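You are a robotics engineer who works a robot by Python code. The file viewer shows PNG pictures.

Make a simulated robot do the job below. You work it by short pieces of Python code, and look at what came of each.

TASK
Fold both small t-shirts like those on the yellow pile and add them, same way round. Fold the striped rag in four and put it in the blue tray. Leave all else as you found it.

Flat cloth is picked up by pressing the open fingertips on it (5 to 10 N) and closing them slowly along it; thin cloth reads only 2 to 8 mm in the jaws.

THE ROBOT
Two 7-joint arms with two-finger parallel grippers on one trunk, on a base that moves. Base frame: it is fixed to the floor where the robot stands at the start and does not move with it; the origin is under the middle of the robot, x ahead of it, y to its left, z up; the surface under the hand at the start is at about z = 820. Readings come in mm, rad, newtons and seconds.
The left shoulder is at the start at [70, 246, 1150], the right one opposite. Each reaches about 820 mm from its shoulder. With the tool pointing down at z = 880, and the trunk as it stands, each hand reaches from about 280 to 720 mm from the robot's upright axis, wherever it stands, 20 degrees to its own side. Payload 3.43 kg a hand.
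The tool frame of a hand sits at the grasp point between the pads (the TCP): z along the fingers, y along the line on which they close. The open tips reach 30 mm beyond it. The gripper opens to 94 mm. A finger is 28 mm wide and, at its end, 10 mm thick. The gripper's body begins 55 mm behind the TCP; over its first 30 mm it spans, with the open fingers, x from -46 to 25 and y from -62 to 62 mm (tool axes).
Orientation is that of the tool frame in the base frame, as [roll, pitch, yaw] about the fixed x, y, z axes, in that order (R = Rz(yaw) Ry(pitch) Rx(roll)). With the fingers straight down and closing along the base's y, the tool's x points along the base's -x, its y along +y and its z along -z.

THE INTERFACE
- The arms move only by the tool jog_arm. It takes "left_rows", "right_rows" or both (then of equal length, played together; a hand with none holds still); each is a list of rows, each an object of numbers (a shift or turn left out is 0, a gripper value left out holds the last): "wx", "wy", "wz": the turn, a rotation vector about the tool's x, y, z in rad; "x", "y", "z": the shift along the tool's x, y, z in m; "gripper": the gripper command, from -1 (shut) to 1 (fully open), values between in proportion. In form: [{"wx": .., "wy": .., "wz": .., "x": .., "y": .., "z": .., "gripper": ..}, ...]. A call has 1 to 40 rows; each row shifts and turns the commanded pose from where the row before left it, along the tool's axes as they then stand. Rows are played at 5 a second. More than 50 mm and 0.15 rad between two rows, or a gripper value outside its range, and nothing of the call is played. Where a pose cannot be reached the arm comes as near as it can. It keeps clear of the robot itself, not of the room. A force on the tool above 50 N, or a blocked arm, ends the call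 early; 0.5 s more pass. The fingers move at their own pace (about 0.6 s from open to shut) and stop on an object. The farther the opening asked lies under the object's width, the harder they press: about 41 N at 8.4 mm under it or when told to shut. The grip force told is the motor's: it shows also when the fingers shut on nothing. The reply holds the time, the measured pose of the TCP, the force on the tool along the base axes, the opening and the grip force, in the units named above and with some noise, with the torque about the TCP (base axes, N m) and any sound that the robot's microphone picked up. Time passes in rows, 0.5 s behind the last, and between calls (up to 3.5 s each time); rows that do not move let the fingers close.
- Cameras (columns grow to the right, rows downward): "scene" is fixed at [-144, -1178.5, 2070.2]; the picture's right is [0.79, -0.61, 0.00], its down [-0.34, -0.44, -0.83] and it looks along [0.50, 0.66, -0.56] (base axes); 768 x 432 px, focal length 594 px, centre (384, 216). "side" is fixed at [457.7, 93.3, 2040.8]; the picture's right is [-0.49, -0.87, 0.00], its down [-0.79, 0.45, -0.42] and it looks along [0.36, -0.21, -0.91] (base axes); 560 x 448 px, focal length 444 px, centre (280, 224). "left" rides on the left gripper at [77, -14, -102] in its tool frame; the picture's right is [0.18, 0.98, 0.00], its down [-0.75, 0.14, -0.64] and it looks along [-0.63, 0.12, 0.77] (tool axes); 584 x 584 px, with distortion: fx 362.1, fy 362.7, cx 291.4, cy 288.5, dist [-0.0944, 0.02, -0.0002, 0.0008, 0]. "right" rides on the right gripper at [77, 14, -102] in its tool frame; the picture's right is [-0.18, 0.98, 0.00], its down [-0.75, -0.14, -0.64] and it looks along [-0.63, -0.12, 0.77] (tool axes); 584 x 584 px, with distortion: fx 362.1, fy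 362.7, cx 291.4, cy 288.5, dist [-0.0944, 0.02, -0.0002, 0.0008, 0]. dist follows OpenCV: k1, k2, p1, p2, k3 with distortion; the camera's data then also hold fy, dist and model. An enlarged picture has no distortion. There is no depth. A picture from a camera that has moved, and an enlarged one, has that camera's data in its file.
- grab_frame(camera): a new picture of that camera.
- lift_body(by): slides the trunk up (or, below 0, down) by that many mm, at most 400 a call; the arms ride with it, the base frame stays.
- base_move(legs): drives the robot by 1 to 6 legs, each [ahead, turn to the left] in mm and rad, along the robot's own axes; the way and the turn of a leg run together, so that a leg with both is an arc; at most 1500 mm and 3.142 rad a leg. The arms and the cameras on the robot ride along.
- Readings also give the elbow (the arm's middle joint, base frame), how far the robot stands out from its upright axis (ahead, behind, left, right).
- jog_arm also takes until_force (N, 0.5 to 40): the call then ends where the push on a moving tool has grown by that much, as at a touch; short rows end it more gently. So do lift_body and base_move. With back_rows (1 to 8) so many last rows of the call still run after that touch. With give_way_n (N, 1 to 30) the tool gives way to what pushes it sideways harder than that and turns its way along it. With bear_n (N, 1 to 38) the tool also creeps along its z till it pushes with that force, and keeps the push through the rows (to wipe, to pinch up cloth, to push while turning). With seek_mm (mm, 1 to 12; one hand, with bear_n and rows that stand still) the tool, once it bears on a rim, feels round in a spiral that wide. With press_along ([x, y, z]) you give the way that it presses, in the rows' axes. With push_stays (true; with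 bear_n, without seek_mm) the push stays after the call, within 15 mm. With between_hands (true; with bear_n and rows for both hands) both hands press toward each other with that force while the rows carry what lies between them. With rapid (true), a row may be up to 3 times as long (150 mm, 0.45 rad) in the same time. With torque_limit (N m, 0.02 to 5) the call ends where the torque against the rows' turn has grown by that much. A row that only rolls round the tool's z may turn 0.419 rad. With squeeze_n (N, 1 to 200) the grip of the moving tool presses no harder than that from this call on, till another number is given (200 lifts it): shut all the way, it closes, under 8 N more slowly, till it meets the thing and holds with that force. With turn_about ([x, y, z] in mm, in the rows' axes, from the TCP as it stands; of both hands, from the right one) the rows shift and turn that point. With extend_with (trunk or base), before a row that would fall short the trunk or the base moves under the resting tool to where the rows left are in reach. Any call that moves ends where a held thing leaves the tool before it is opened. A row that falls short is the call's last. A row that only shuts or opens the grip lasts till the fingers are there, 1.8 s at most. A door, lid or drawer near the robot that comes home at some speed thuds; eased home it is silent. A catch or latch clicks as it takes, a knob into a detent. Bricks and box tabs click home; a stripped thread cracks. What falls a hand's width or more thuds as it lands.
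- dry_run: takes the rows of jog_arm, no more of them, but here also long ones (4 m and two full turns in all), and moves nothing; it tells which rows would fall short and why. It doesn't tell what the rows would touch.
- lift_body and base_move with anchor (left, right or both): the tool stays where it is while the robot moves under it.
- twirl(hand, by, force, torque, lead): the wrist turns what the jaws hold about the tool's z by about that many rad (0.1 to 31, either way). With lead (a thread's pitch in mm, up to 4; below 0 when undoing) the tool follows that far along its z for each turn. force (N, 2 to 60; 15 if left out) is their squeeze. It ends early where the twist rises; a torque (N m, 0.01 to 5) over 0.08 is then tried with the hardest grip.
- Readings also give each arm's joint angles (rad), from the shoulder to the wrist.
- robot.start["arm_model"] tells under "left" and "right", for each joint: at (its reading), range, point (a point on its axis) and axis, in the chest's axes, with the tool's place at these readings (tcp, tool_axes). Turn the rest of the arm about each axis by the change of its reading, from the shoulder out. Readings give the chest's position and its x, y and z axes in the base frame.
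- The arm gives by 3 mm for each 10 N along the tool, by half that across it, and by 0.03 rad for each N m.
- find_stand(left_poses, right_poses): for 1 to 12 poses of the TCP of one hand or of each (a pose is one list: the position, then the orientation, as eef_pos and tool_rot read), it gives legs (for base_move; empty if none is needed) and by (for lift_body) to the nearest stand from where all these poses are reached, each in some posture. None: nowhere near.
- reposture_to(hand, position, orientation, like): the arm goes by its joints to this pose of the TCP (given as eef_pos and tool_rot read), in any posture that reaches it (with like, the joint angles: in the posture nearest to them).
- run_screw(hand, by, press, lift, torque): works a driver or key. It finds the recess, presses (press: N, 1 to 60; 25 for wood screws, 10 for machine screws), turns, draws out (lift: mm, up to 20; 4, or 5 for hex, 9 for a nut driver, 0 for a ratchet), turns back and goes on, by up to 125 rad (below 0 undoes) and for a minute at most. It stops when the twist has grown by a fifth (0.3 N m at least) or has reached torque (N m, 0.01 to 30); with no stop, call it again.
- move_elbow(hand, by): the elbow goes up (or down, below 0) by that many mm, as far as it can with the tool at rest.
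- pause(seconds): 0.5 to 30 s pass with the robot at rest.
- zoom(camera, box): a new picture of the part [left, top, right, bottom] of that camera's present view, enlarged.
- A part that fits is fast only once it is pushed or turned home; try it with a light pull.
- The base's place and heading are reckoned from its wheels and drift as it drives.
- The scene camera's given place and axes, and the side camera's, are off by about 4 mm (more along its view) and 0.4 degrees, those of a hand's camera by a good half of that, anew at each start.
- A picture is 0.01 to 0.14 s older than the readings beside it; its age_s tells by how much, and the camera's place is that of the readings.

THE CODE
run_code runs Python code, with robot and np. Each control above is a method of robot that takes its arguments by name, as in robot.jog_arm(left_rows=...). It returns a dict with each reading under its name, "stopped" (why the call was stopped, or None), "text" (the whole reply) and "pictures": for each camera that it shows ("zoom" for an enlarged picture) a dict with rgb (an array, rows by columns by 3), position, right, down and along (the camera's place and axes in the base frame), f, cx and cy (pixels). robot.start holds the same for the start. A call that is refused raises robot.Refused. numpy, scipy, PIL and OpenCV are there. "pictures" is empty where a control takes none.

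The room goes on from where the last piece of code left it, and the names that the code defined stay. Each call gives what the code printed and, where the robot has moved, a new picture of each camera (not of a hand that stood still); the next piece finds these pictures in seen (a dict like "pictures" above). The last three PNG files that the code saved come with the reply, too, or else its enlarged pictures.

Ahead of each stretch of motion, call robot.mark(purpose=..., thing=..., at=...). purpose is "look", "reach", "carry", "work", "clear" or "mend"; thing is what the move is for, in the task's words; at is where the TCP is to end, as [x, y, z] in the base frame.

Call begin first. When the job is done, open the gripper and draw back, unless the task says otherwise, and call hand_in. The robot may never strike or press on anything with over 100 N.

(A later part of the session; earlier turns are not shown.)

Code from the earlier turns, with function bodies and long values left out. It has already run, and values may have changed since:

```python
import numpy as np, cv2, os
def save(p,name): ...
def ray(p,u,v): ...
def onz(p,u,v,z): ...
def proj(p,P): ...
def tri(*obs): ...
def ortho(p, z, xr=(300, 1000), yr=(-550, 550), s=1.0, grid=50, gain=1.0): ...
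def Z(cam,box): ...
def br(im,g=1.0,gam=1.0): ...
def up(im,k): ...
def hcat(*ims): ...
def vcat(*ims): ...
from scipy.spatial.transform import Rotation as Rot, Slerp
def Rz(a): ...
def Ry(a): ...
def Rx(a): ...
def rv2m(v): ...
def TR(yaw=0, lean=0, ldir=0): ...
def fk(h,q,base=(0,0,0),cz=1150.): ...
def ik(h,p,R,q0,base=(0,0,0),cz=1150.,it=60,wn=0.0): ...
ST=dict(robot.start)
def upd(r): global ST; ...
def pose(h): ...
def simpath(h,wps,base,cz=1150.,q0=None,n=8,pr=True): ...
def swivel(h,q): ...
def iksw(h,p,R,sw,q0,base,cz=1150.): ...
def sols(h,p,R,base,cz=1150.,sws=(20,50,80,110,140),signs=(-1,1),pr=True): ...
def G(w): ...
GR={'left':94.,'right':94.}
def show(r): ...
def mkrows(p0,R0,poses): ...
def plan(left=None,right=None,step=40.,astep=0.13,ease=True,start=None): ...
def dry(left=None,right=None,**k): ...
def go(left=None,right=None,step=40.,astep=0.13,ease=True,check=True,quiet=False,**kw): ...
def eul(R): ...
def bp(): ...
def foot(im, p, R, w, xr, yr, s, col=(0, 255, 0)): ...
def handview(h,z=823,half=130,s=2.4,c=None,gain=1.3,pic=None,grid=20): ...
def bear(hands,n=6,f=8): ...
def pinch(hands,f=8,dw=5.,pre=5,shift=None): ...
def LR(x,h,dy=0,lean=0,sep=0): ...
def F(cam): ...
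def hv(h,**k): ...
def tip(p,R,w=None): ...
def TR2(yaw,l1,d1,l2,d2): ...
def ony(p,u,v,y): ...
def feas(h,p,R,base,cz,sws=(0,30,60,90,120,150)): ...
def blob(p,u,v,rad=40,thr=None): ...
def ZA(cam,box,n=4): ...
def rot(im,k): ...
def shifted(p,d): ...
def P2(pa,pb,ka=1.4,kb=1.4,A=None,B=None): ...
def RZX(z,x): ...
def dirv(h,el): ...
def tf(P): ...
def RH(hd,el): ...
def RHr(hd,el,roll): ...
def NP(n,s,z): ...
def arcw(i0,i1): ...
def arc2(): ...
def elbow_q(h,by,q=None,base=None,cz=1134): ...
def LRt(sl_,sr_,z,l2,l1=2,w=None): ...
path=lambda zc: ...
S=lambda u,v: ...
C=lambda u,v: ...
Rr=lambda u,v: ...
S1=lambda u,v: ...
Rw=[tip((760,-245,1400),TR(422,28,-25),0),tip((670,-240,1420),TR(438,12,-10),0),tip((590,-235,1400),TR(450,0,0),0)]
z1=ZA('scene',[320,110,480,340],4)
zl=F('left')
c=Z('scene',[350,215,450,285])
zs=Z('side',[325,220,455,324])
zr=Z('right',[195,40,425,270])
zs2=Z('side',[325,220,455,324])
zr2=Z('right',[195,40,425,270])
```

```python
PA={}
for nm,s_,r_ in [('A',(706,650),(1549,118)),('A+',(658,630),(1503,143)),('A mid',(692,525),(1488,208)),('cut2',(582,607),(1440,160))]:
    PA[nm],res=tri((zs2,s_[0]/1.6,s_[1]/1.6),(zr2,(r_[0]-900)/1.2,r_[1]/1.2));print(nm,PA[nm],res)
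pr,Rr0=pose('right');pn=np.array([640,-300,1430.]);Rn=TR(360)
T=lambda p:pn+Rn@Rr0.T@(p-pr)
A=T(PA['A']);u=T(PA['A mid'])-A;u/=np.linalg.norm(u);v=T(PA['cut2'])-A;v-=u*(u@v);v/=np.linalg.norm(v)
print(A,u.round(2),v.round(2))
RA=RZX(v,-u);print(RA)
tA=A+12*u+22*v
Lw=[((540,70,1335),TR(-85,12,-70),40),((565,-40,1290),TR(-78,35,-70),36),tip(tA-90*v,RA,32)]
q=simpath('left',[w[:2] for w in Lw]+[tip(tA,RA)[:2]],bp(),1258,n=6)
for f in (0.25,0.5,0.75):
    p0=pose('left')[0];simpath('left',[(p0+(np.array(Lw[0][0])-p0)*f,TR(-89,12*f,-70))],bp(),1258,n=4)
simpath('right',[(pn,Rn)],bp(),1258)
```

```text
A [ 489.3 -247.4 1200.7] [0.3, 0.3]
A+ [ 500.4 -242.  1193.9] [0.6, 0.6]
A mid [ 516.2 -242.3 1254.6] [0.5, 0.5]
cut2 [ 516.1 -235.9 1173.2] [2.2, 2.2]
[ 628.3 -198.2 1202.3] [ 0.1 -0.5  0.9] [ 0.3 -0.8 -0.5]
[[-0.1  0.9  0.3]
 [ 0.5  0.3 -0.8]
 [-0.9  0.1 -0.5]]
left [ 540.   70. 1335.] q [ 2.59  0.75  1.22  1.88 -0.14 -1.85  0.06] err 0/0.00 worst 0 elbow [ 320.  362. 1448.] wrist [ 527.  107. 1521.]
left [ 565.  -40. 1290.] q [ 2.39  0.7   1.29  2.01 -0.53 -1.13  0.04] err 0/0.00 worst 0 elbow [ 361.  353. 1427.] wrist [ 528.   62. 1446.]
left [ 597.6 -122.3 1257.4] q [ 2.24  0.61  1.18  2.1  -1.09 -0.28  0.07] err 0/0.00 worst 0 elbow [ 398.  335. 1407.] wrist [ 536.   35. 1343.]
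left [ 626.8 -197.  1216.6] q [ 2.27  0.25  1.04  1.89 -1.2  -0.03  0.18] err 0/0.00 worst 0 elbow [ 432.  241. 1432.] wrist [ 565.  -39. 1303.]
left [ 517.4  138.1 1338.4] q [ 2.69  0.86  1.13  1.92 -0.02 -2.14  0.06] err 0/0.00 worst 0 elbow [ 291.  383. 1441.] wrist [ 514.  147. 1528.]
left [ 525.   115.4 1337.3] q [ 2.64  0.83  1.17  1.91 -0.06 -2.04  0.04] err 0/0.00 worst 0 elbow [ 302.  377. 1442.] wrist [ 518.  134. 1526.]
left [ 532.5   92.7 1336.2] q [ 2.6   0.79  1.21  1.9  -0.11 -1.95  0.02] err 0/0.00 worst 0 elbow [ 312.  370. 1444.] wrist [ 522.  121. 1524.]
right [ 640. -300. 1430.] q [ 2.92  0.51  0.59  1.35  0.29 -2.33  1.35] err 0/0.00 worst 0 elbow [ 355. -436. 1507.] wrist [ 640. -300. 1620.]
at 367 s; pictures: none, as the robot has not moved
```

```python
def setup(pn,yaw):
    Rn=TR(yaw);T=lambda p:pn+Rn@Rr0.T@(p-pr)
    A=T(PA['A']);u=T(PA['A mid'])-A;u/=np.linalg.norm(u);v=T(PA['cut2'])-A;v-=u*(u@v);v/=np.linalg.norm(v)
    return Rn,A,u,v
def track(h,wps,base,cz,q0=None,n=6):
    q=np.array(ST[h+'_joint angles'] if q0 is None else q0,float);p0,R0,_,_=fk(h,q,base,cz);out=[]
    for p,R in wps:
        p=np.array(p,float);dr=Rot.from_matrix(R@R0.T).as_rotvec()
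        for s in np.linspace(0,1,n+1)[1:]:
            q,ep,er=ik(h,p0+(p-p0)*s,rv2m(dr*s)@R0,q,base,cz);out.append(fk(h,q,base,cz)[2][3])
        p0,R0=p,R
    out=np.array(out);d=np.hypot(np.minimum(out[:,0]-410,0),out[:,1]-378)
    return d.min(),out[d.argmin()].round()
for pn,yaw in [(np.array([600,-300,1430.]),330),(np.array([590,-320,1420.]),335)]:
    Rn,A,u,v=setup(pn,yaw);RA=RZX(v,-u);tA=A+12*u+22*v;print(A,u.round(2),v.round(2))
    Lw=[((610,70,1345),TR(-95,10,-95),40),((655,-50,1300),TR(-100,38,-98),36),tip(tA-80*v,RA,32)]
    W=[w[:2] for w in Lw]+[tip(tA,RA)[:2]]
    simpath('left',W,bp(),1258,n=6);print(track('left',W,bp(),1258))
    simpath('right',[(pn,Rn)],bp(),1258)
```

```text
[ 640.7 -206.  1202.3] [-0.1 -0.4  0.9] [-0.1 -0.9 -0.5]
left [ 610.   70. 1345.] q [ 2.43  0.57  1.23  1.53 -0.06 -2.03 -0.16] err 0/0.00 worst 0 elbow [ 371.  320. 1448.] wrist [ 613.  103. 1532.]
left [ 655.  -50. 1300.] q [ 2.09  0.46  1.42  1.43 -0.18 -1.52 -0.48] err 0/0.00 worst 0 elbow [ 436.  298. 1389.] wrist [ 671.   66. 1450.]
left [ 650.8 -133.7 1252.8] q [ 1.76  0.44  1.56  1.52 -0.24 -1.05 -0.83] err 0/0.00 worst 0 elbow [ 468.  295. 1309.] wrist [ 676.   34. 1339.]
left [ 640.  -204.2 1216.6] q [ 1.72  0.26  1.51  1.47 -0.33 -0.89 -0.86] err 0/0.00 worst 0 elbow [ 487.  248. 1299.] wrist [ 666.  -37. 1303.]
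(np.float64(64.52714827924584), array([ 393.,  316., 1431.]))
right [ 600. -300. 1430.] q [ 2.95  0.67  0.75  1.51  0.29 -2.44  2.12] err 0/0.00 worst 0 elbow [ 344. -474. 1489.] wrist [ 600. -300. 1620.]
[ 622.4 -222.8 1192.3] [-0.1 -0.5  0.9] [-0.1 -0.9 -0.5]
left [ 610.   70. 1345.] q [ 2.43  0.57  1.23  1.53 -0.06 -2.03 -0.16] err 0/0.00 worst 0 elbow [ 371.  320. 1448.] wrist [ 613.  103. 1532.]
left [ 655.  -50. 1300.] q [ 2.09  0.46  1.42  1.43 -0.18 -1.52 -0.48] err 0/0.00 worst 0 elbow [ 436.  298. 1389.] wrist [ 671.   66. 1450.]
left [ 626.1 -149.9 1242.8] q [ 1.8   0.48  1.51  1.69 -0.39 -0.82 -0.76] err 0/0.00 worst 0 elbow [ 461.  305. 1317.] wrist [ 637.   19. 1329.]
left [ 621.5 -221.1 1206.6] q [ 1.76  0.27  1.46  1.59 -0.47 -0.67 -0.77] err 0/0.00 worst 0 elbow [ 485.  249. 1308.] wrist [ 632.  -52. 1293.]
(np.float64(64.52714827924584), array([ 393.,  316., 1431.]))
right [ 590. -320. 1420.] q [ 2.96  0.77  0.78  1.58  0.27 -2.49  2.1 ] err 0/0.00 worst 0 elbow [ 341. -498. 1473.] wrist [ 590. -320. 1610.]
at 367 s; pictures: none, as the robot has not moved
```

```python
pn=np.array([600,-300,1430.]);Rn,A,u,v=setup(pn,330);RA=RZX(v,-u);tA=A+12*u+22*v
Lw=[((585,10,1350),TR(-92,0,-95),42),((665,-70,1315),TR(-99,24,-98),36),tip(tA-80*v,RA,34)]
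W=[w[:2] for w in Lw]+[tip(tA,RA)[:2]]
simpath('left',W,bp(),1258,n=6);cl=track('left',W,bp(),1258);print(cl)
Rw=[((594,-263,1430),TR(402),0),((598,-285,1430),TR(360),0),(pn,Rn,0)]
if cl[0]>85:
    robot.mark(purpose='reach',thing='striped rag, at its free corner',at=[float(x) for x in tip(tA,RA)[0]])
    r=go(left=Lw,right=Rw,step=25,astep=0.085)
    r=upd(robot.pause(seconds=1.5))
    zl=Z('left',[150,40,450,340]);zr=Z('right',[195,40,425,270])
    save(hcat(br(zl,1.3,.8),br(zr,1.3,.8)),'a.png')
```

```text
left [ 585.   10. 1350.] q [ 2.52  0.35  1.21  1.51 -0.   -2.07  0.03] err 0/0.00 worst 0 elbow [ 372.  263. 1481.] wrist [ 585.   10. 1540.]
left [ 665.  -70. 1315.] q [ 2.18  0.25  1.37  1.22 -0.15 -1.75 -0.32] err 0/0.00 worst 0 elbow [ 443.  238. 1418.] wrist [ 676.    7. 1489.]
left [ 650.8 -133.7 1252.8] q [ 1.74  0.44  1.59  1.52 -0.28 -1.06 -0.81] err 0/0.00 worst 0 elbow [ 469.  295. 1304.] wrist [ 676.   34. 1339.]
left [ 640.  -204.2 1216.6] q [ 1.7   0.27  1.54  1.47 -0.37 -0.9  -0.83] err 0/0.00 worst 0 elbow [ 488.  248. 1294.] wrist [ 666.  -37. 1303.]
(np.float64(82.8552327109191), array([ 469.,  295., 1304.]))
at 367 s; pictures: none, as the robot has not moved
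```

```python
robot.mark(purpose='reach',thing='striped rag, at its free corner',at=[float(x) for x in tip(tA,RA)[0]])
r=go(left=Lw,right=Rw,step=25,astep=0.085)
zl=Z('left',[150,40,450,340]);zr=Z('right',[195,40,425,270])
save(hcat(br(zl,1.3,.8),br(zr,1.3,.8)),'a.png')
```

```text
dry(28 rows): every row is in reach
t=372.9 stop=None base=[165.3, -81.0, 0.104] cz=1257
 left p=[ 650.7 -134.1 1252.5] rpy=[171.  63.  71.] F=[1.0, 1.7, 0.7] w=34.0 gf=0 q=[ 1.74  0.44  1.58  1.53 -0.28 -1.06 -0.81] elb=[470.0, 296.0, 1305.0]
 right p=[ 600.8 -300.7 1429.8] rpy=[180.  -0. 150.] F=[0.0, -0.3, -0.3] w=2.1 gf=41 q=[ 2.97  0.66  0.73  1.51  0.3  -2.43  2.09] elb=[342.0, -472.0, 1491.0]
left joints allow a turn about the tool's z of: [2.793, -4.538]
right joints allow a turn about the tool's z of: [0.873, -5.585]
at 373 s; pictures: scene, right, left, side, a.png
```

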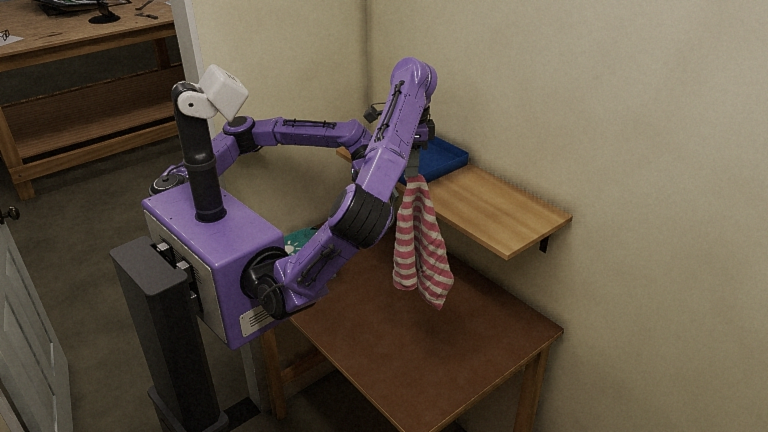

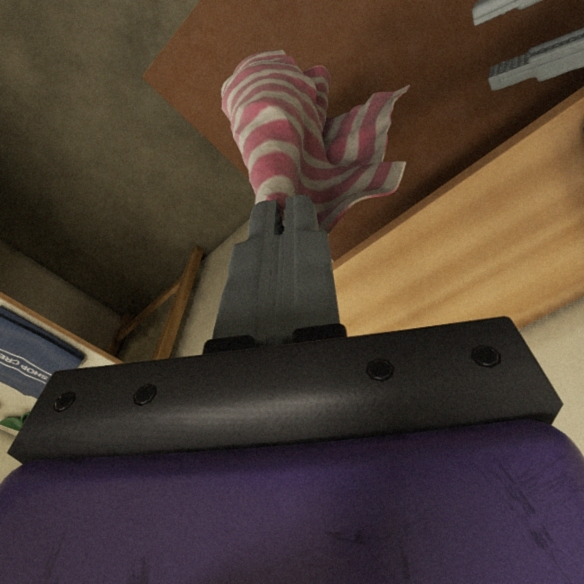

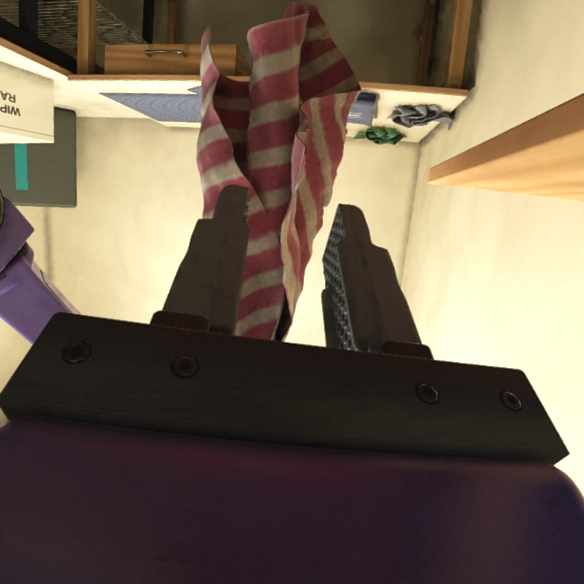

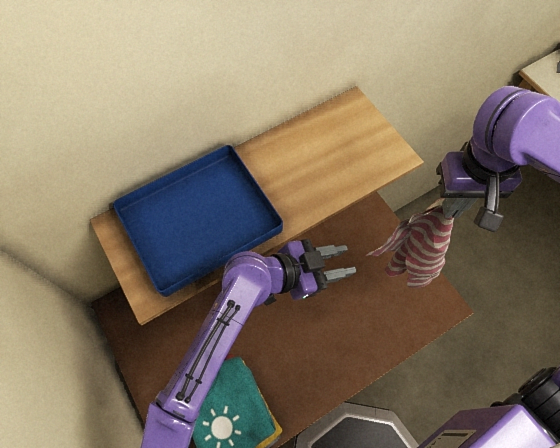

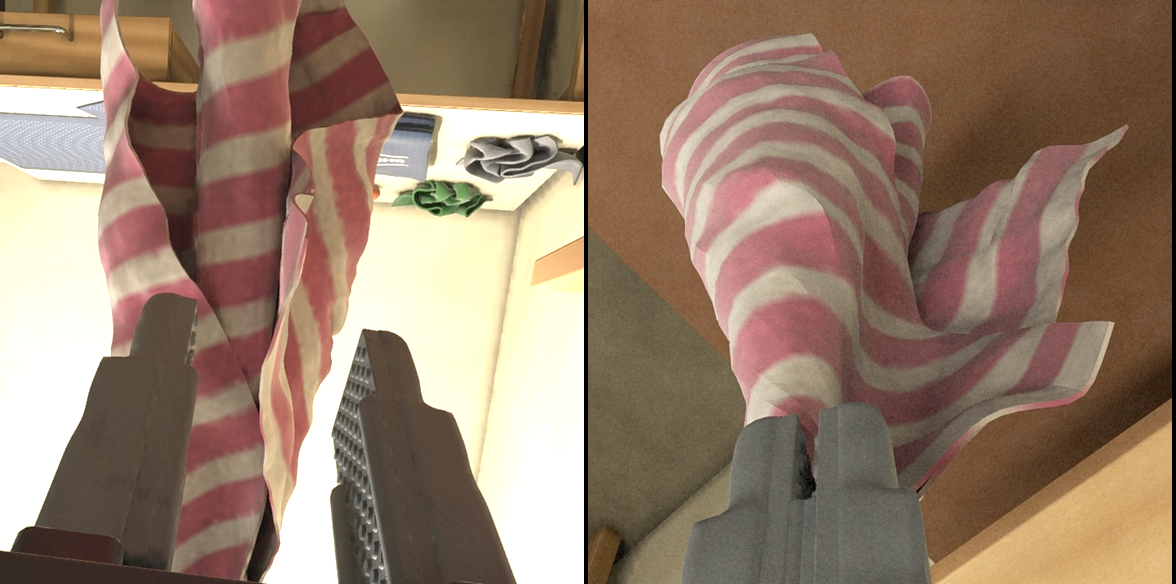

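```python
zl=Z('left',[230,80,380,230]);zr=Z('right',[300,50,440,190]);zs=Z('side',[310,205,430,301])
save(hcat(br(zl,1.3,.8),br(zr,1.3,.8),br(zs,1.4,.8)),'a.png')
print(proj(zl,np.array([A,A+50*u,A+30*v])),proj(zr,np.array([A,A+50*u,A+30*v])),proj(zs,np.array([A,A+50*u,A+30*v])))
```

```text
[[257.7 289.4]
 [199.8 593.4]
 [256.1 223.3]] [[456.4 115.6]
 [395.1 208.6]
 [321.8 179.5]] [[256.  251.9]
 [328.9 204.7]
 [306.  242. ]]
at 374 s; pictures: a.png
```

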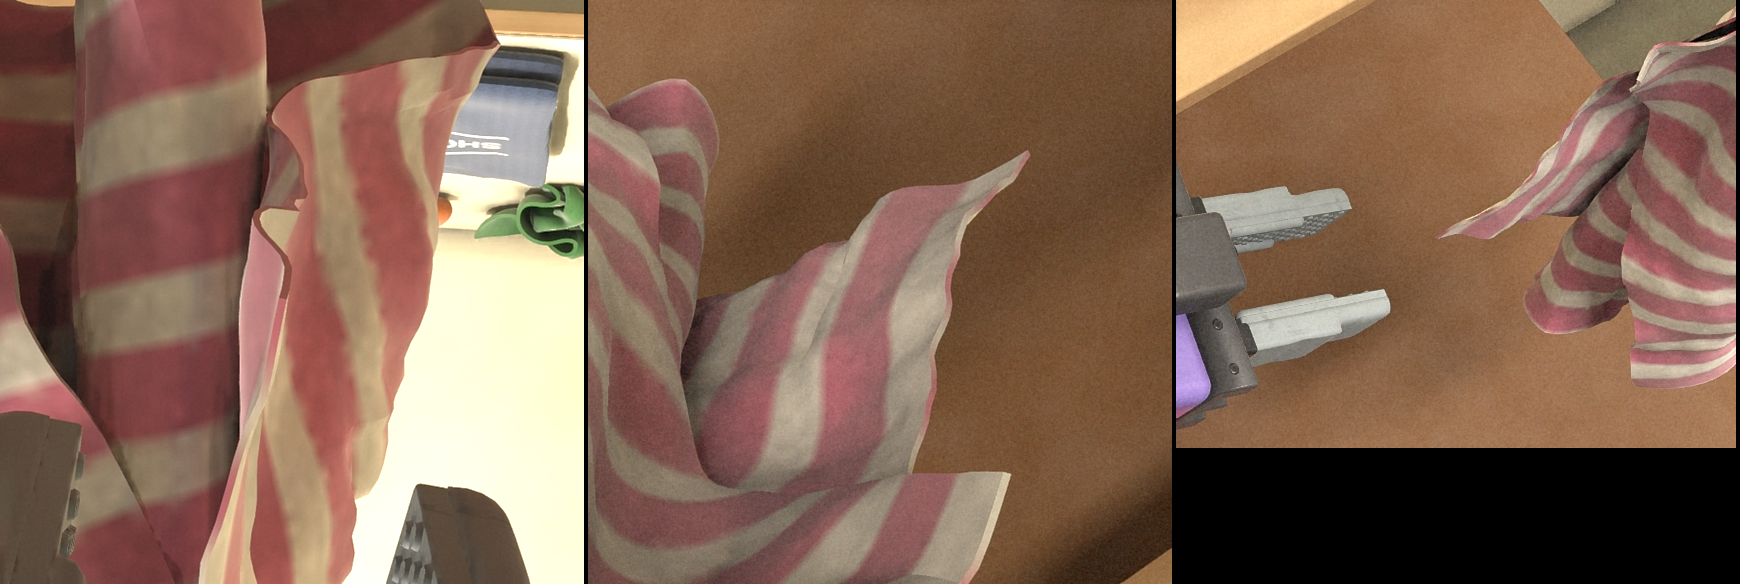

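```python
A2,res=tri((zr,439,152),(zs,262,238));print(A2,res,proj(zl,A2[None]))
A3,res=tri((zr,439,152),(zl,258,210));print(A3,res)
A4,res=tri((zr,439,152),(zl,288,265));print(A4,res)
for P in (A2,A3,A4): print((RA.T@(P-A)).round(1))
```

```text
[ 644.6 -211.9 1201.9] [0.2, 0.2] [[288.5 295.4]]
[ 643.2 -210.2 1192.3] [4.1, 4.1]
[ 644.9 -211.4 1198.1] [0.7, 0.7]
[-1.7  4.9  4.8]
[7.4 2.5 7.9]
[2.  4.7 6. ]
at 374 s; pictures: none, as the robot has not moved
```

```python
A=np.array([644.7,-211.6,1200.]);tA=A+RA@np.array([-12,-1,23.])
r=go(left=[tip(tA,RA,32)],step=18,quiet=True)
zl0=Z('left',[220,130,380,290])
r=upd(robot.jog_arm(left_rows=[{'gripper':G(14)},{'gripper':-1},{'z':0.0}]));GR['left']=0.;show(r)
zl=Z('left',[220,130,380,290]);zr=Z('right',[300,40,450,190])
save(hcat(br(zl0,1.6,.8),br(zl,1.6,.8),br(zr,1.3,.8)),'a.png')
```

```text
dry(6 rows): every row is in reach
t=377.3 stop=None base=[165.3, -81.0, 0.104] cz=1257
 left p=[ 642.3 -210.2 1213.5] rpy=[171.  63.  72.] F=[0.6, 1.2, 0.6] w=1.9 gf=41 q=[ 1.71  0.25  1.52  1.46 -0.35 -0.88 -0.85] elb=[490.0, 243.0, 1295.0]
 right p=[ 600.4 -300.  1430.3] rpy=[180.  -0. 150.] F=[-0.4, -0.8, 0.1] w=2.1 gf=41 q=[ 2.97  0.65  0.72  1.51  0.3  -2.43  2.09] elb=[342.0, -472.0, 1492.0]
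left joints allow a turn about the tool's z of: [2.618, -4.712]
at 377 s; pictures: scene, left, side, a.png
```

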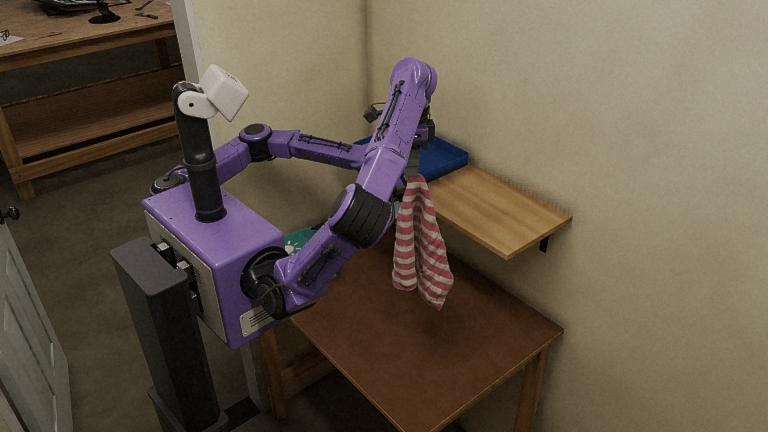

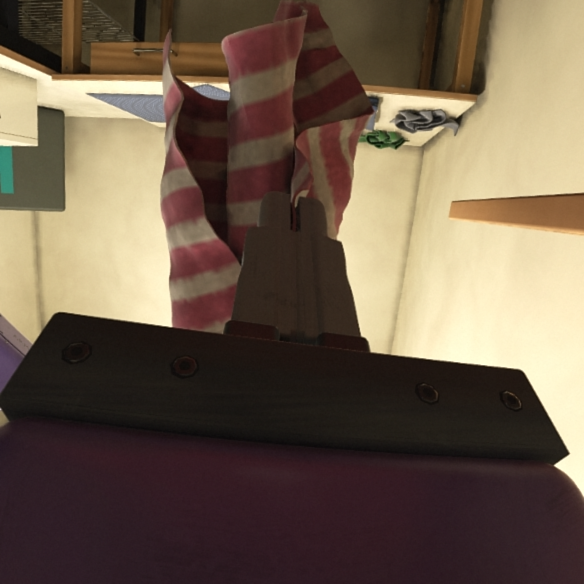

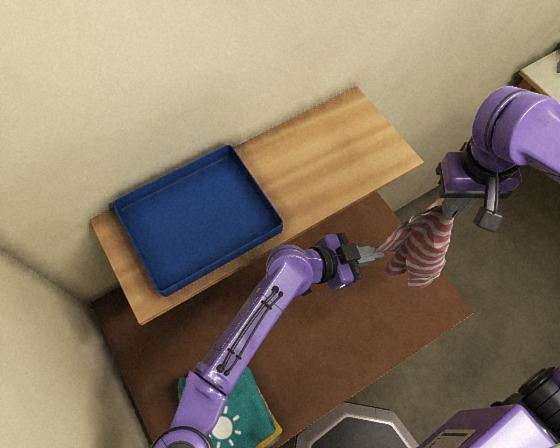

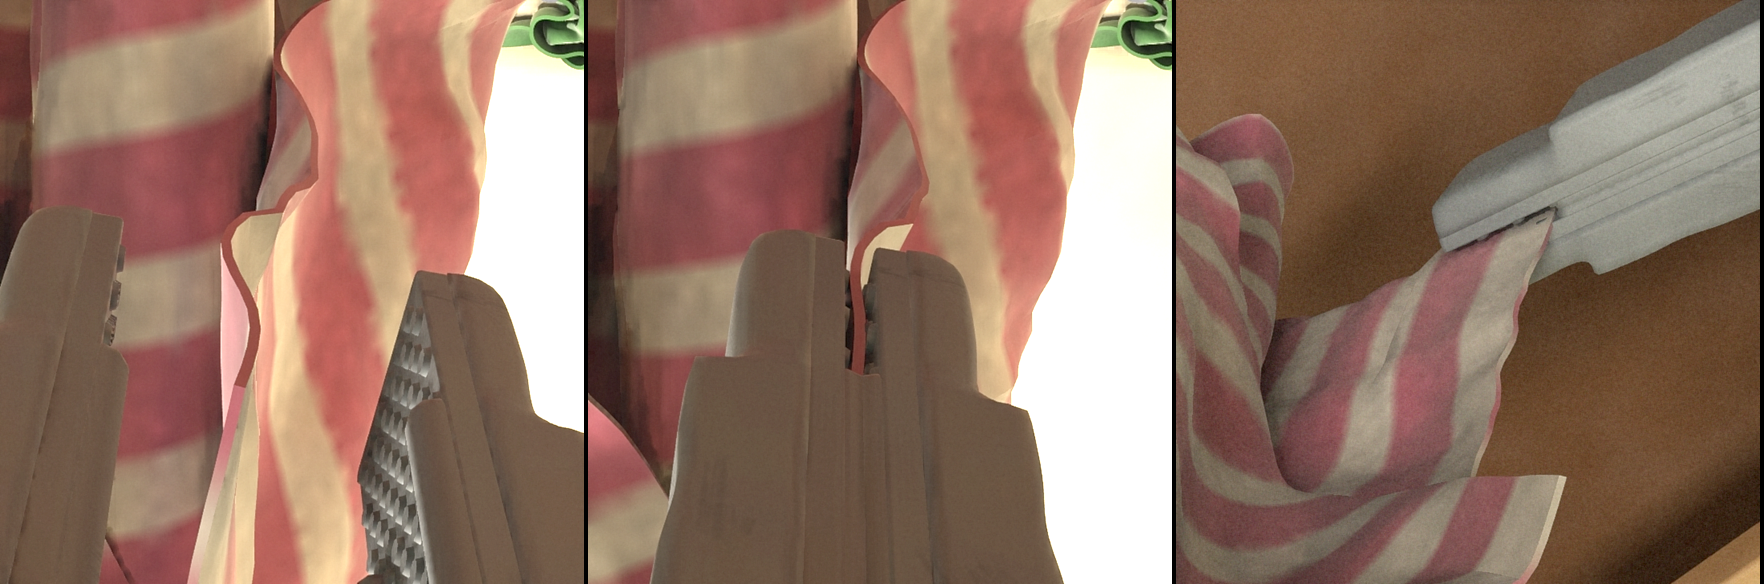

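```python
robot.mark(purpose='work',thing='striped rag: hang it from its corner',at=[640,-266,1206])
Lw=[tip((648,-165,1262),TR(-95,35,-95),0),tip((650,-125,1330),TR(-90,8,-90),0)]
Rw=[tip((622,-345,1335),TR(395,15,90),0),tip((640,-255,1180),TR(450,45,90),0)]
simpath('left',[w[:2] for w in Lw],bp(),1258);simpath('right',[w[:2] for w in Rw],bp(),1258);print(track('left',[w[:2] for w in Lw],bp(),1258))
r=go(left=Lw,right=Rw,step=20,astep=0.11)
zs=Z('side',[300,170,460,320]);c=Z('scene',[340,150,480,340])
save(hcat(br(zs,1.4,.8),br(c,1.5,.8)),'a.png')
```

```text
left [ 649.5 -147.9 1286.6] q [ 2.13  0.19  1.36  1.32 -0.23 -1.37 -0.36] err 0/0.00 worst 0 elbow [ 453.  224. 1408.] wrist [ 659.  -39. 1442.]
left [ 650.  -120.8 1359.7] q [ 2.35 -0.11  1.25  0.88  0.07 -2.08  0.  ] err 0/0.00 worst 0 elbow [ 423.  134. 1452.] wrist [ 650.  -94. 1548.]
right [ 622.  -352.8 1364. ] q [ 2.6   1.12  1.15  1.64  0.04 -2.41  1.04] err 0/0.00 worst 0 elbow [ 374. -556. 1381.] wrist [ 622. -402. 1548.]
right [ 640.  -276.2 1201.2] q [ 2.02  1.4   1.31  1.96 -0.38 -1.46 -0.55] err 0/0.00 worst 0 elbow [ 361. -590. 1284.] wrist [ 640. -411. 1336.]
(np.float64(133.21183798836068), array([ 484.,  245., 1319.]))
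dry(22 rows): every row is in reach
t=382.3 stop=None base=[165.3, -81.0, 0.104] cz=1257
 left p=[ 649.8 -122.1 1360. ] rpy=[-180.    8.   90.] F=[-0.8, -1.1, -3.1] w=1.9 gf=41 q=[ 2.36 -0.11  1.25  0.88  0.08 -2.09  0.  ] elb=[423.0, 133.0, 1453.0]
 right p=[ 640.2 -277.3 1201. ] rpy=[-180.   45.  -90.] F=[0.6, 0.6, 2.5] w=2.1 gf=41 q=[ 2.11  1.41  1.22  1.97 -0.37 -1.45 -0.56] elb=[360.0, -591.0, 1287.0]
left joints allow a turn about the tool's z of: [3.665, -2.269]
right joints allow a turn about the tool's z of: [3.665, -2.443]
at 382 s; pictures: scene, right, left, side, a.png
```

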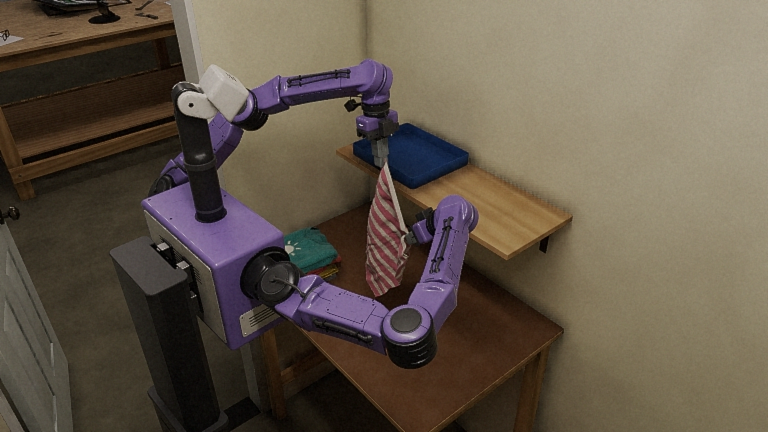

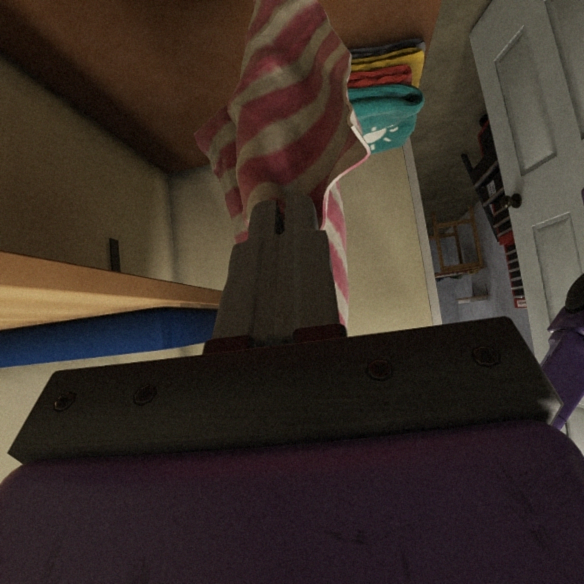

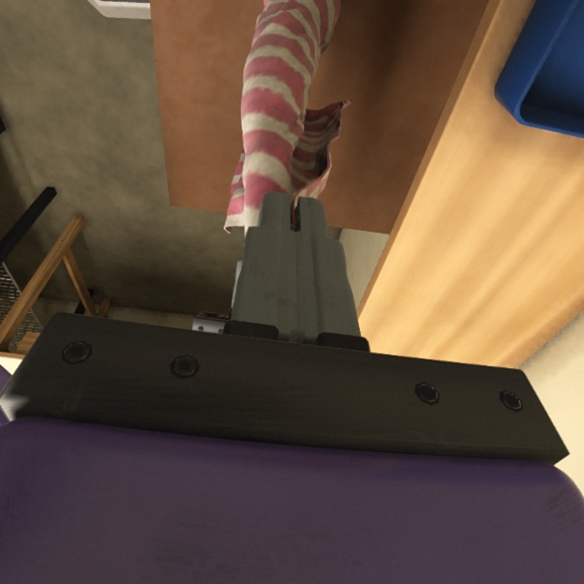

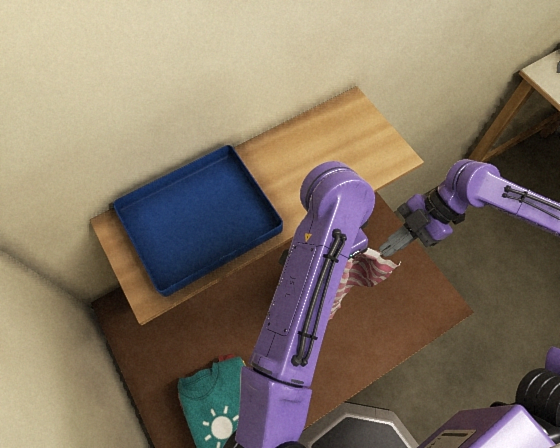

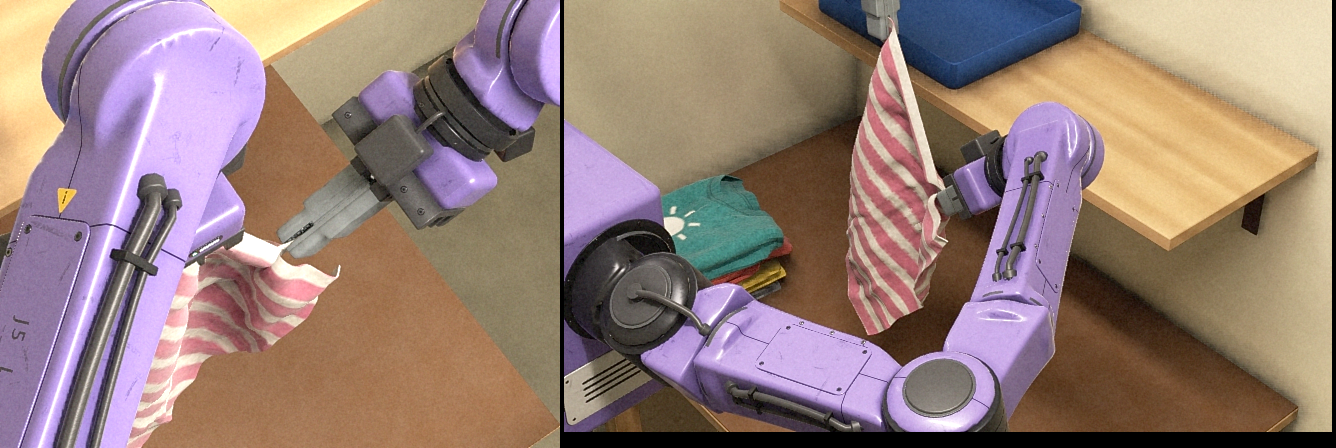

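```python
robot.mark(purpose='reach',thing='striped rag, at its second corner',at=[625,-330,1130])
Rw=[tip((640,-228,1168),TR(450,45,90),0),tip((640,-229,1168),TR(450,45,90),30),tip((638,-275,1190),TR(450,48,90),34),tip((625,-325,1140),TR(450,58,90),34)]
r=go(right=Rw,step=16,astep=0.1)
r=upd(robot.pause(seconds=1))
zs=Z('side',[300,170,460,320]);c=Z('scene',[340,150,480,340]);zr=F('right')
save(hcat(br(zs,1.4,.8),br(c,1.5,.8),br(zr,1.8,.75)),'a.png')
```

```text
dry(12 rows): every row is in reach
t=385.6 stop=None base=[165.3, -81.0, 0.104] cz=1256
 left p=[ 650.1 -121.5 1360.6] rpy=[-180.    8.   90.] F=[-0.9, 0.8, -0.9] w=1.9 gf=41 q=[ 2.36 -0.11  1.25  0.87  0.08 -2.09  0.  ] elb=[423.0, 133.0, 1452.0]
 right p=[ 625.3 -350.4 1156.1] rpy=[-180.   58.  -90.] F=[1.7, -0.8, 0.6] w=34.2 gf=0 q=[ 1.98  1.64  1.18  1.91 -0.18 -1.51 -0.9 ] elb=[304.0, -607.0, 1249.0]
right joints allow a turn about the tool's z of: [3.84, -2.094]
at 387 s; pictures: scene, right, side, a.png
```

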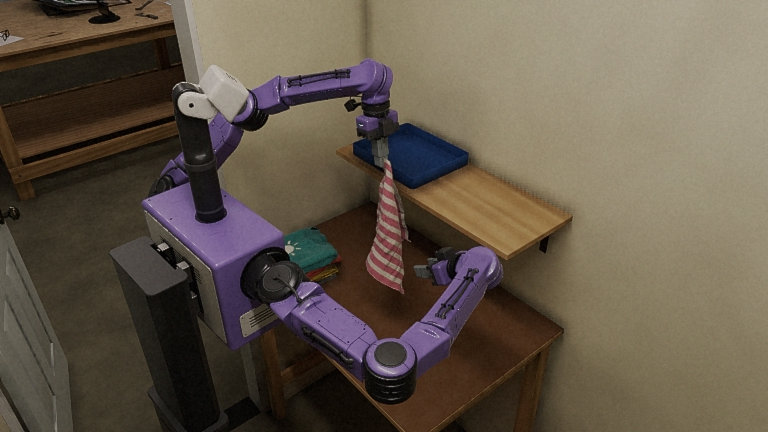

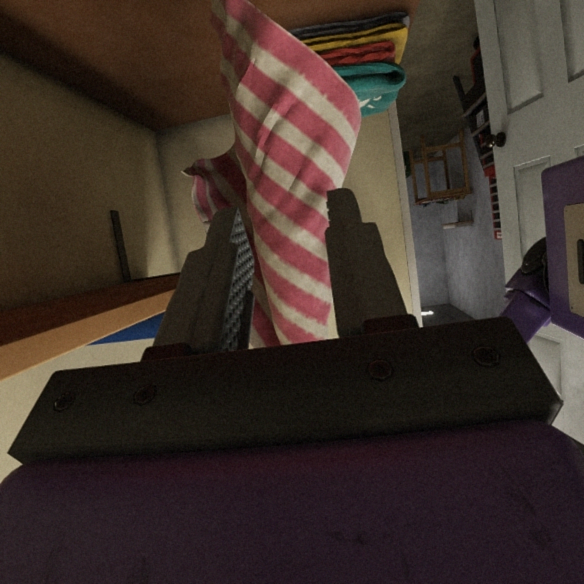

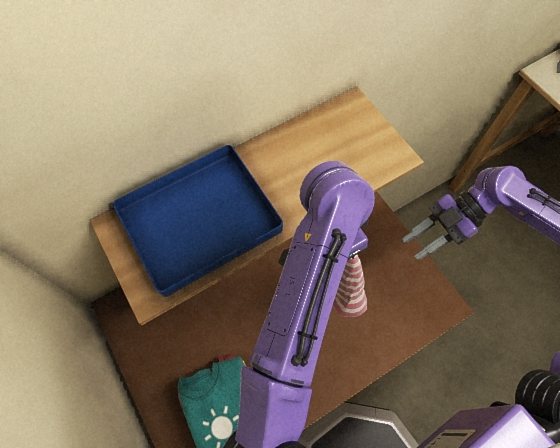

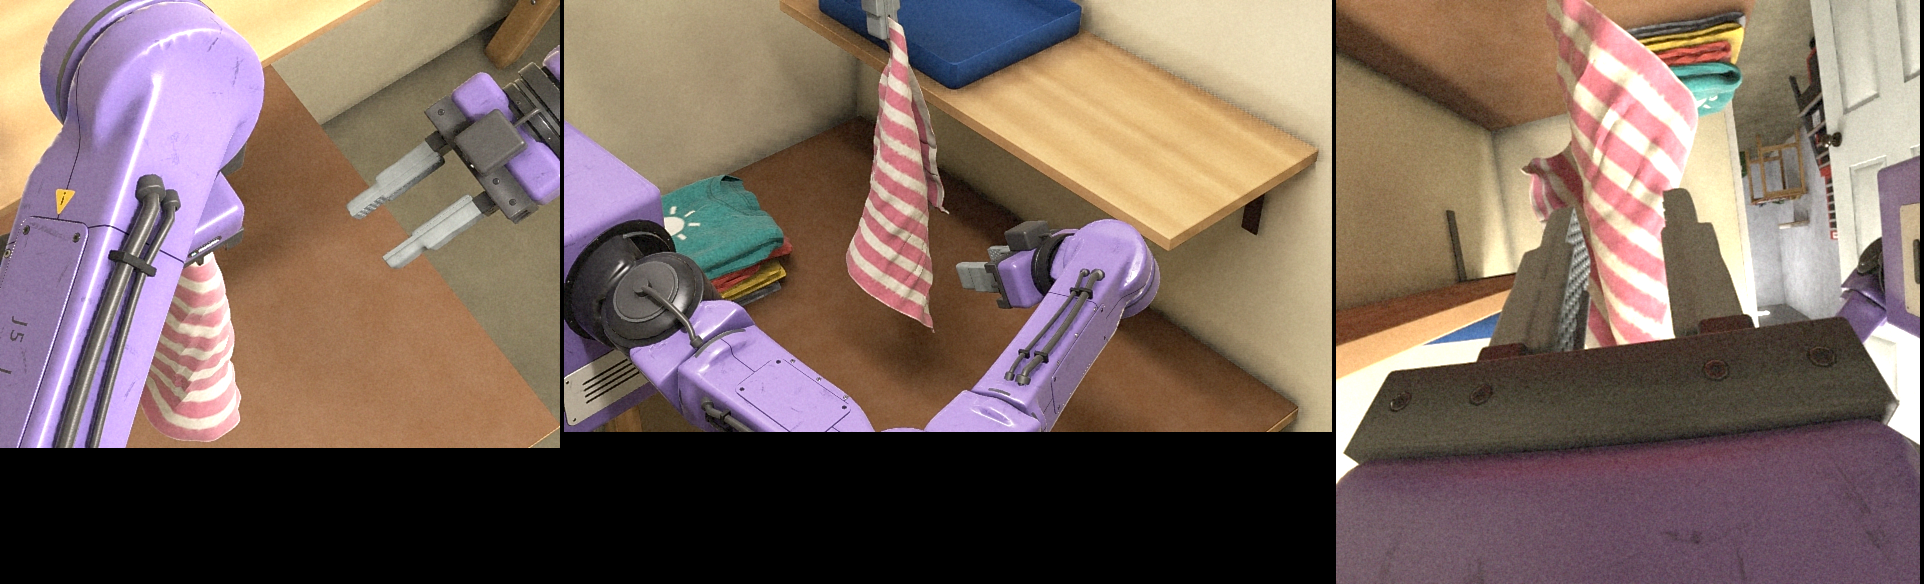

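```python
r=upd(robot.pause(seconds=2.5))
c=Z('scene',[350,155,440,300]);zr=Z('right',[130,0,430,350]);zl=Z('left',[190,0,420,240])
save(hcat(br(up(c['rgb'][:,230:540],2),1.5,.8),br(up(zr['rgb'],1.45),1.8,.75)),'a.png');save(br(up(zl['rgb'],1.3),1.3,.8),'b.png')
```

```text
at 393 s; pictures: scene, side, a.png, b.png
```

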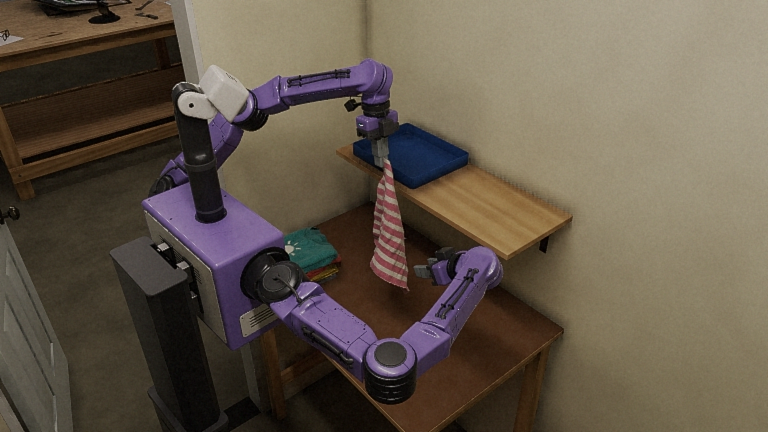

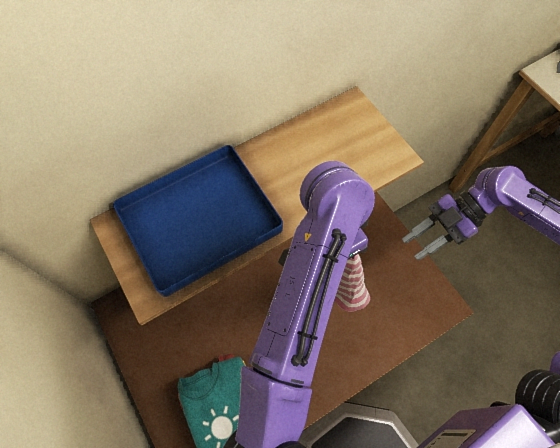

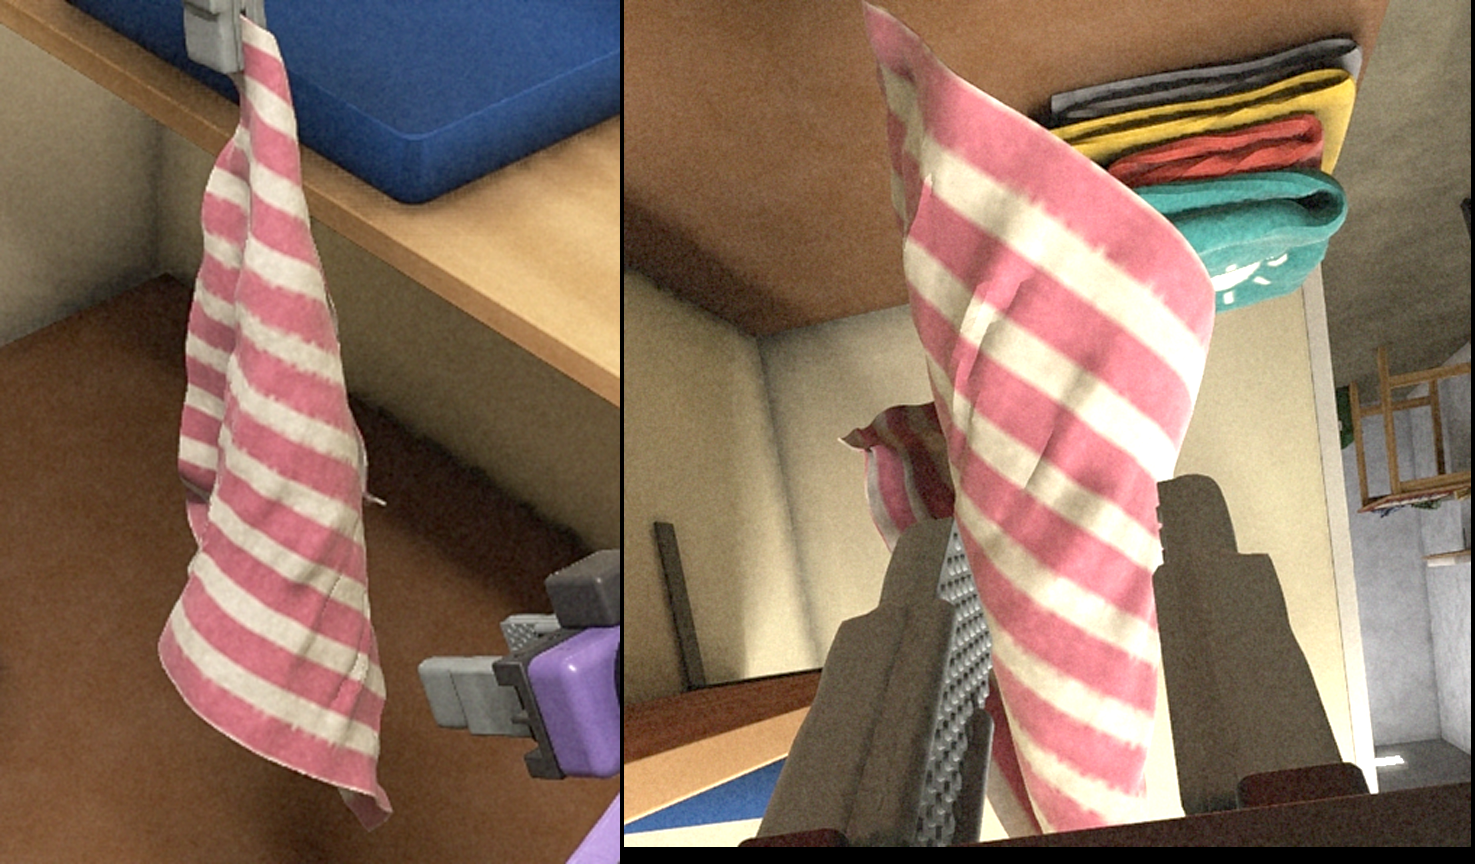

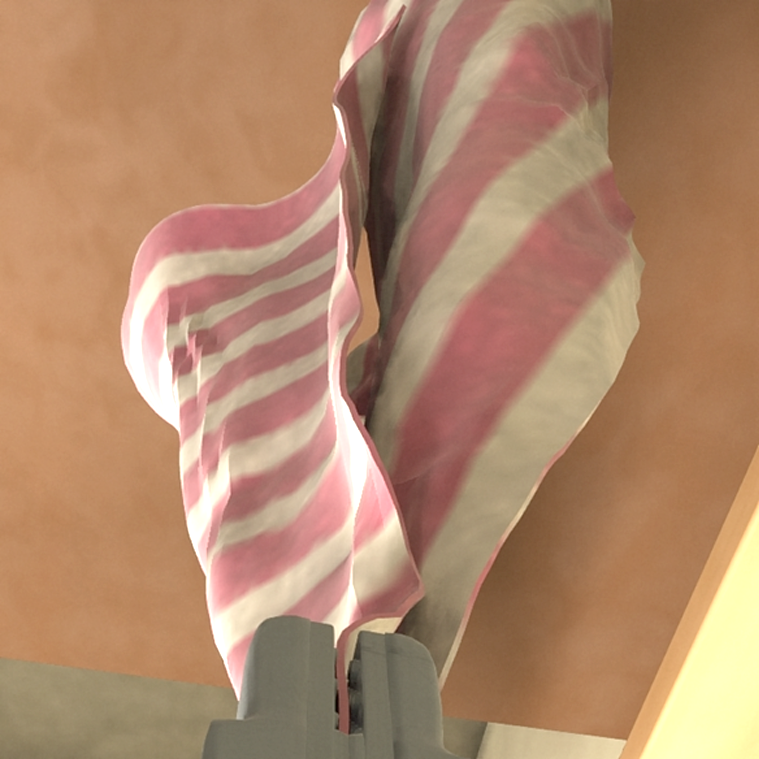

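```python
B,res=tri((zr,218/1.45,440/1.45),(c,385/2+230,503/2));print(B,res)
pl=F('left');print(proj(pl,B[None]))
zl=Z('left',[250,0,400,150]);zr2=Z('right',[165,140,275,250]);zs=F('side');print(proj(zs,B[None]))
save(hcat(br(up(zl['rgb'],1.3),1.3,.8),br(up(zr2['rgb'],1.3),2.2,.7)),'a.png');print(proj(zl,B[None])*1.3)
print('lowest',tri((zr,(866-622)/1.45,3/1.45),(c,372/2+230,830/2)))
```

```text
[ 730.3 -147.6 1070.3] [4.9, 4.9]
[[373.3  96.5]]
[[312.3 258.7]]
[[600.1 498.5]]
lowest (array([ 665.1, -228. ,  966.4]), [4.3, 4.3])
at 394 s; pictures: a.png
```

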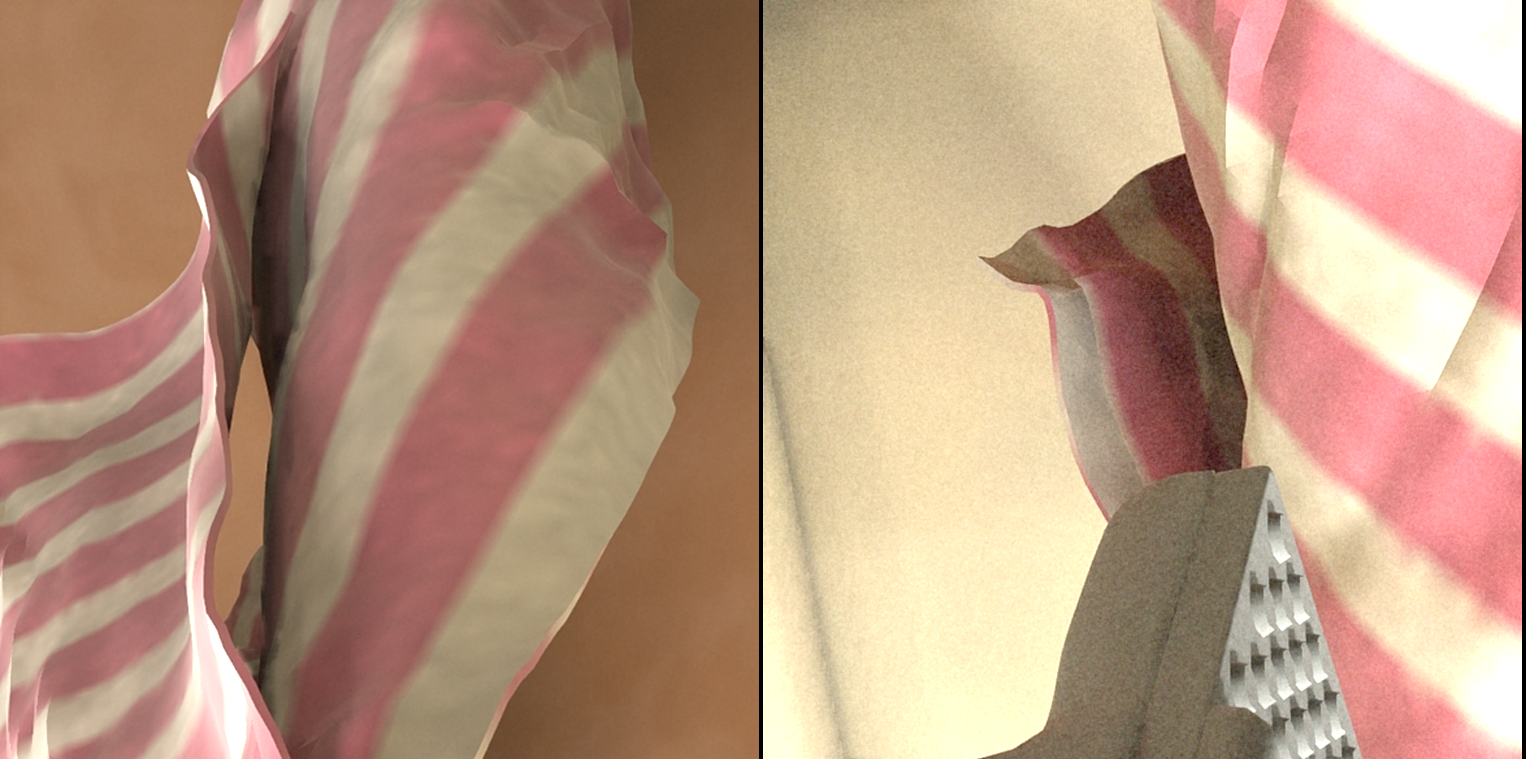

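```python
Bn=np.array([636,-164,1070.]);vB=dirv(83,-20);RBn=RZX(vB,[0,0,-1])
Lw=[tip((610,-122,1330),TR(-97,8,-90),0),tip((570,-120,1330),TR(-105,8,-90),0)]
Rw=[tip((622,-300,1130),RZX(dirv(86,-26),[0,0,-1]),34),tip(Bn+np.array([-12,0,22])-85*vB,RBn,34)]
simpath('left',[w[:2] for w in Lw],bp(),1257);simpath('right',[w[:2] for w in Rw]+[tip(Bn+np.array([-12,0,22])+22*vB,RBn)[:2]],bp(),1257)
r=go(left=Lw,right=Rw,step=7,astep=0.05)
r=upd(robot.pause(seconds=1))
c=Z('scene',[350,205,450,285]);zr=Z('right',[150,60,400,310]);zs=Z('side',[300,200,440,312])
save(hcat(br(c,1.5,.8),br(zr,2,.7),br(zs,1.4,.8)),'a.png')
```

```text
left [ 610.  -117.8 1359.7] q [ 2.41  0.01  1.3   1.12  0.03 -1.99 -0.06] err 0/0.00 worst 0 elbow [ 409.  166. 1468.] wrist [ 610.  -91. 1548.]
left [ 570.  -115.8 1359.7] q [ 2.45  0.1   1.36  1.31 -0.01 -1.94 -0.12] err 0/0.00 worst 0 elbow [ 398.  190. 1478.] wrist [ 570.  -89. 1548.]
right [ 620.1 -326.9 1143.2] q [ 1.95  1.68  1.12  1.99 -0.18 -1.31 -1.02] err 0/0.00 worst 0 elbow [ 292. -608. 1244.] wrist [ 608. -497. 1226.]
right [ 610.8 -271.3 1131.3] q [ 1.92  1.65  1.05  2.12 -0.19 -1.01 -1.17] err 0/0.00 worst 0 elbow [ 297. -607. 1244.] wrist [ 589. -448. 1196.]
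right [ 623.1 -171.5 1094.7] q [ 1.81  1.33  1.01  2.13 -0.15 -0.59 -1.43] err 0/0.00 worst 0 elbow [ 384. -582. 1264.] wrist [ 601. -349. 1160.]
dry(15 rows): every row is in reach
t=397.4 stop=None base=[165.3, -81.0, 0.104] cz=1257
 left p=[ 569.7 -115.6 1359.4] rpy=[178.   8.  75.] F=[0.6, 0.9, -0.9] w=1.9 gf=41 q=[ 2.45  0.1   1.37  1.32 -0.01 -1.94 -0.11] elb=[400.0, 192.0, 1478.0]
 right p=[ 610.6 -270.6 1131.7] rpy=[-180.   70.  -97.] F=[2.4, -1.6, 0.5] w=34.2 gf=0 q=[ 1.93  1.66  1.03  2.13 -0.19 -1.   -1.18] elb=[297.0, -608.0, 1243.0]
left joints allow a turn about the tool's z of: [3.84, -3.665]
right joints allow a turn about the tool's z of: [4.189, -1.745]
at 399 s; pictures: scene, right, left, side, a.png
```

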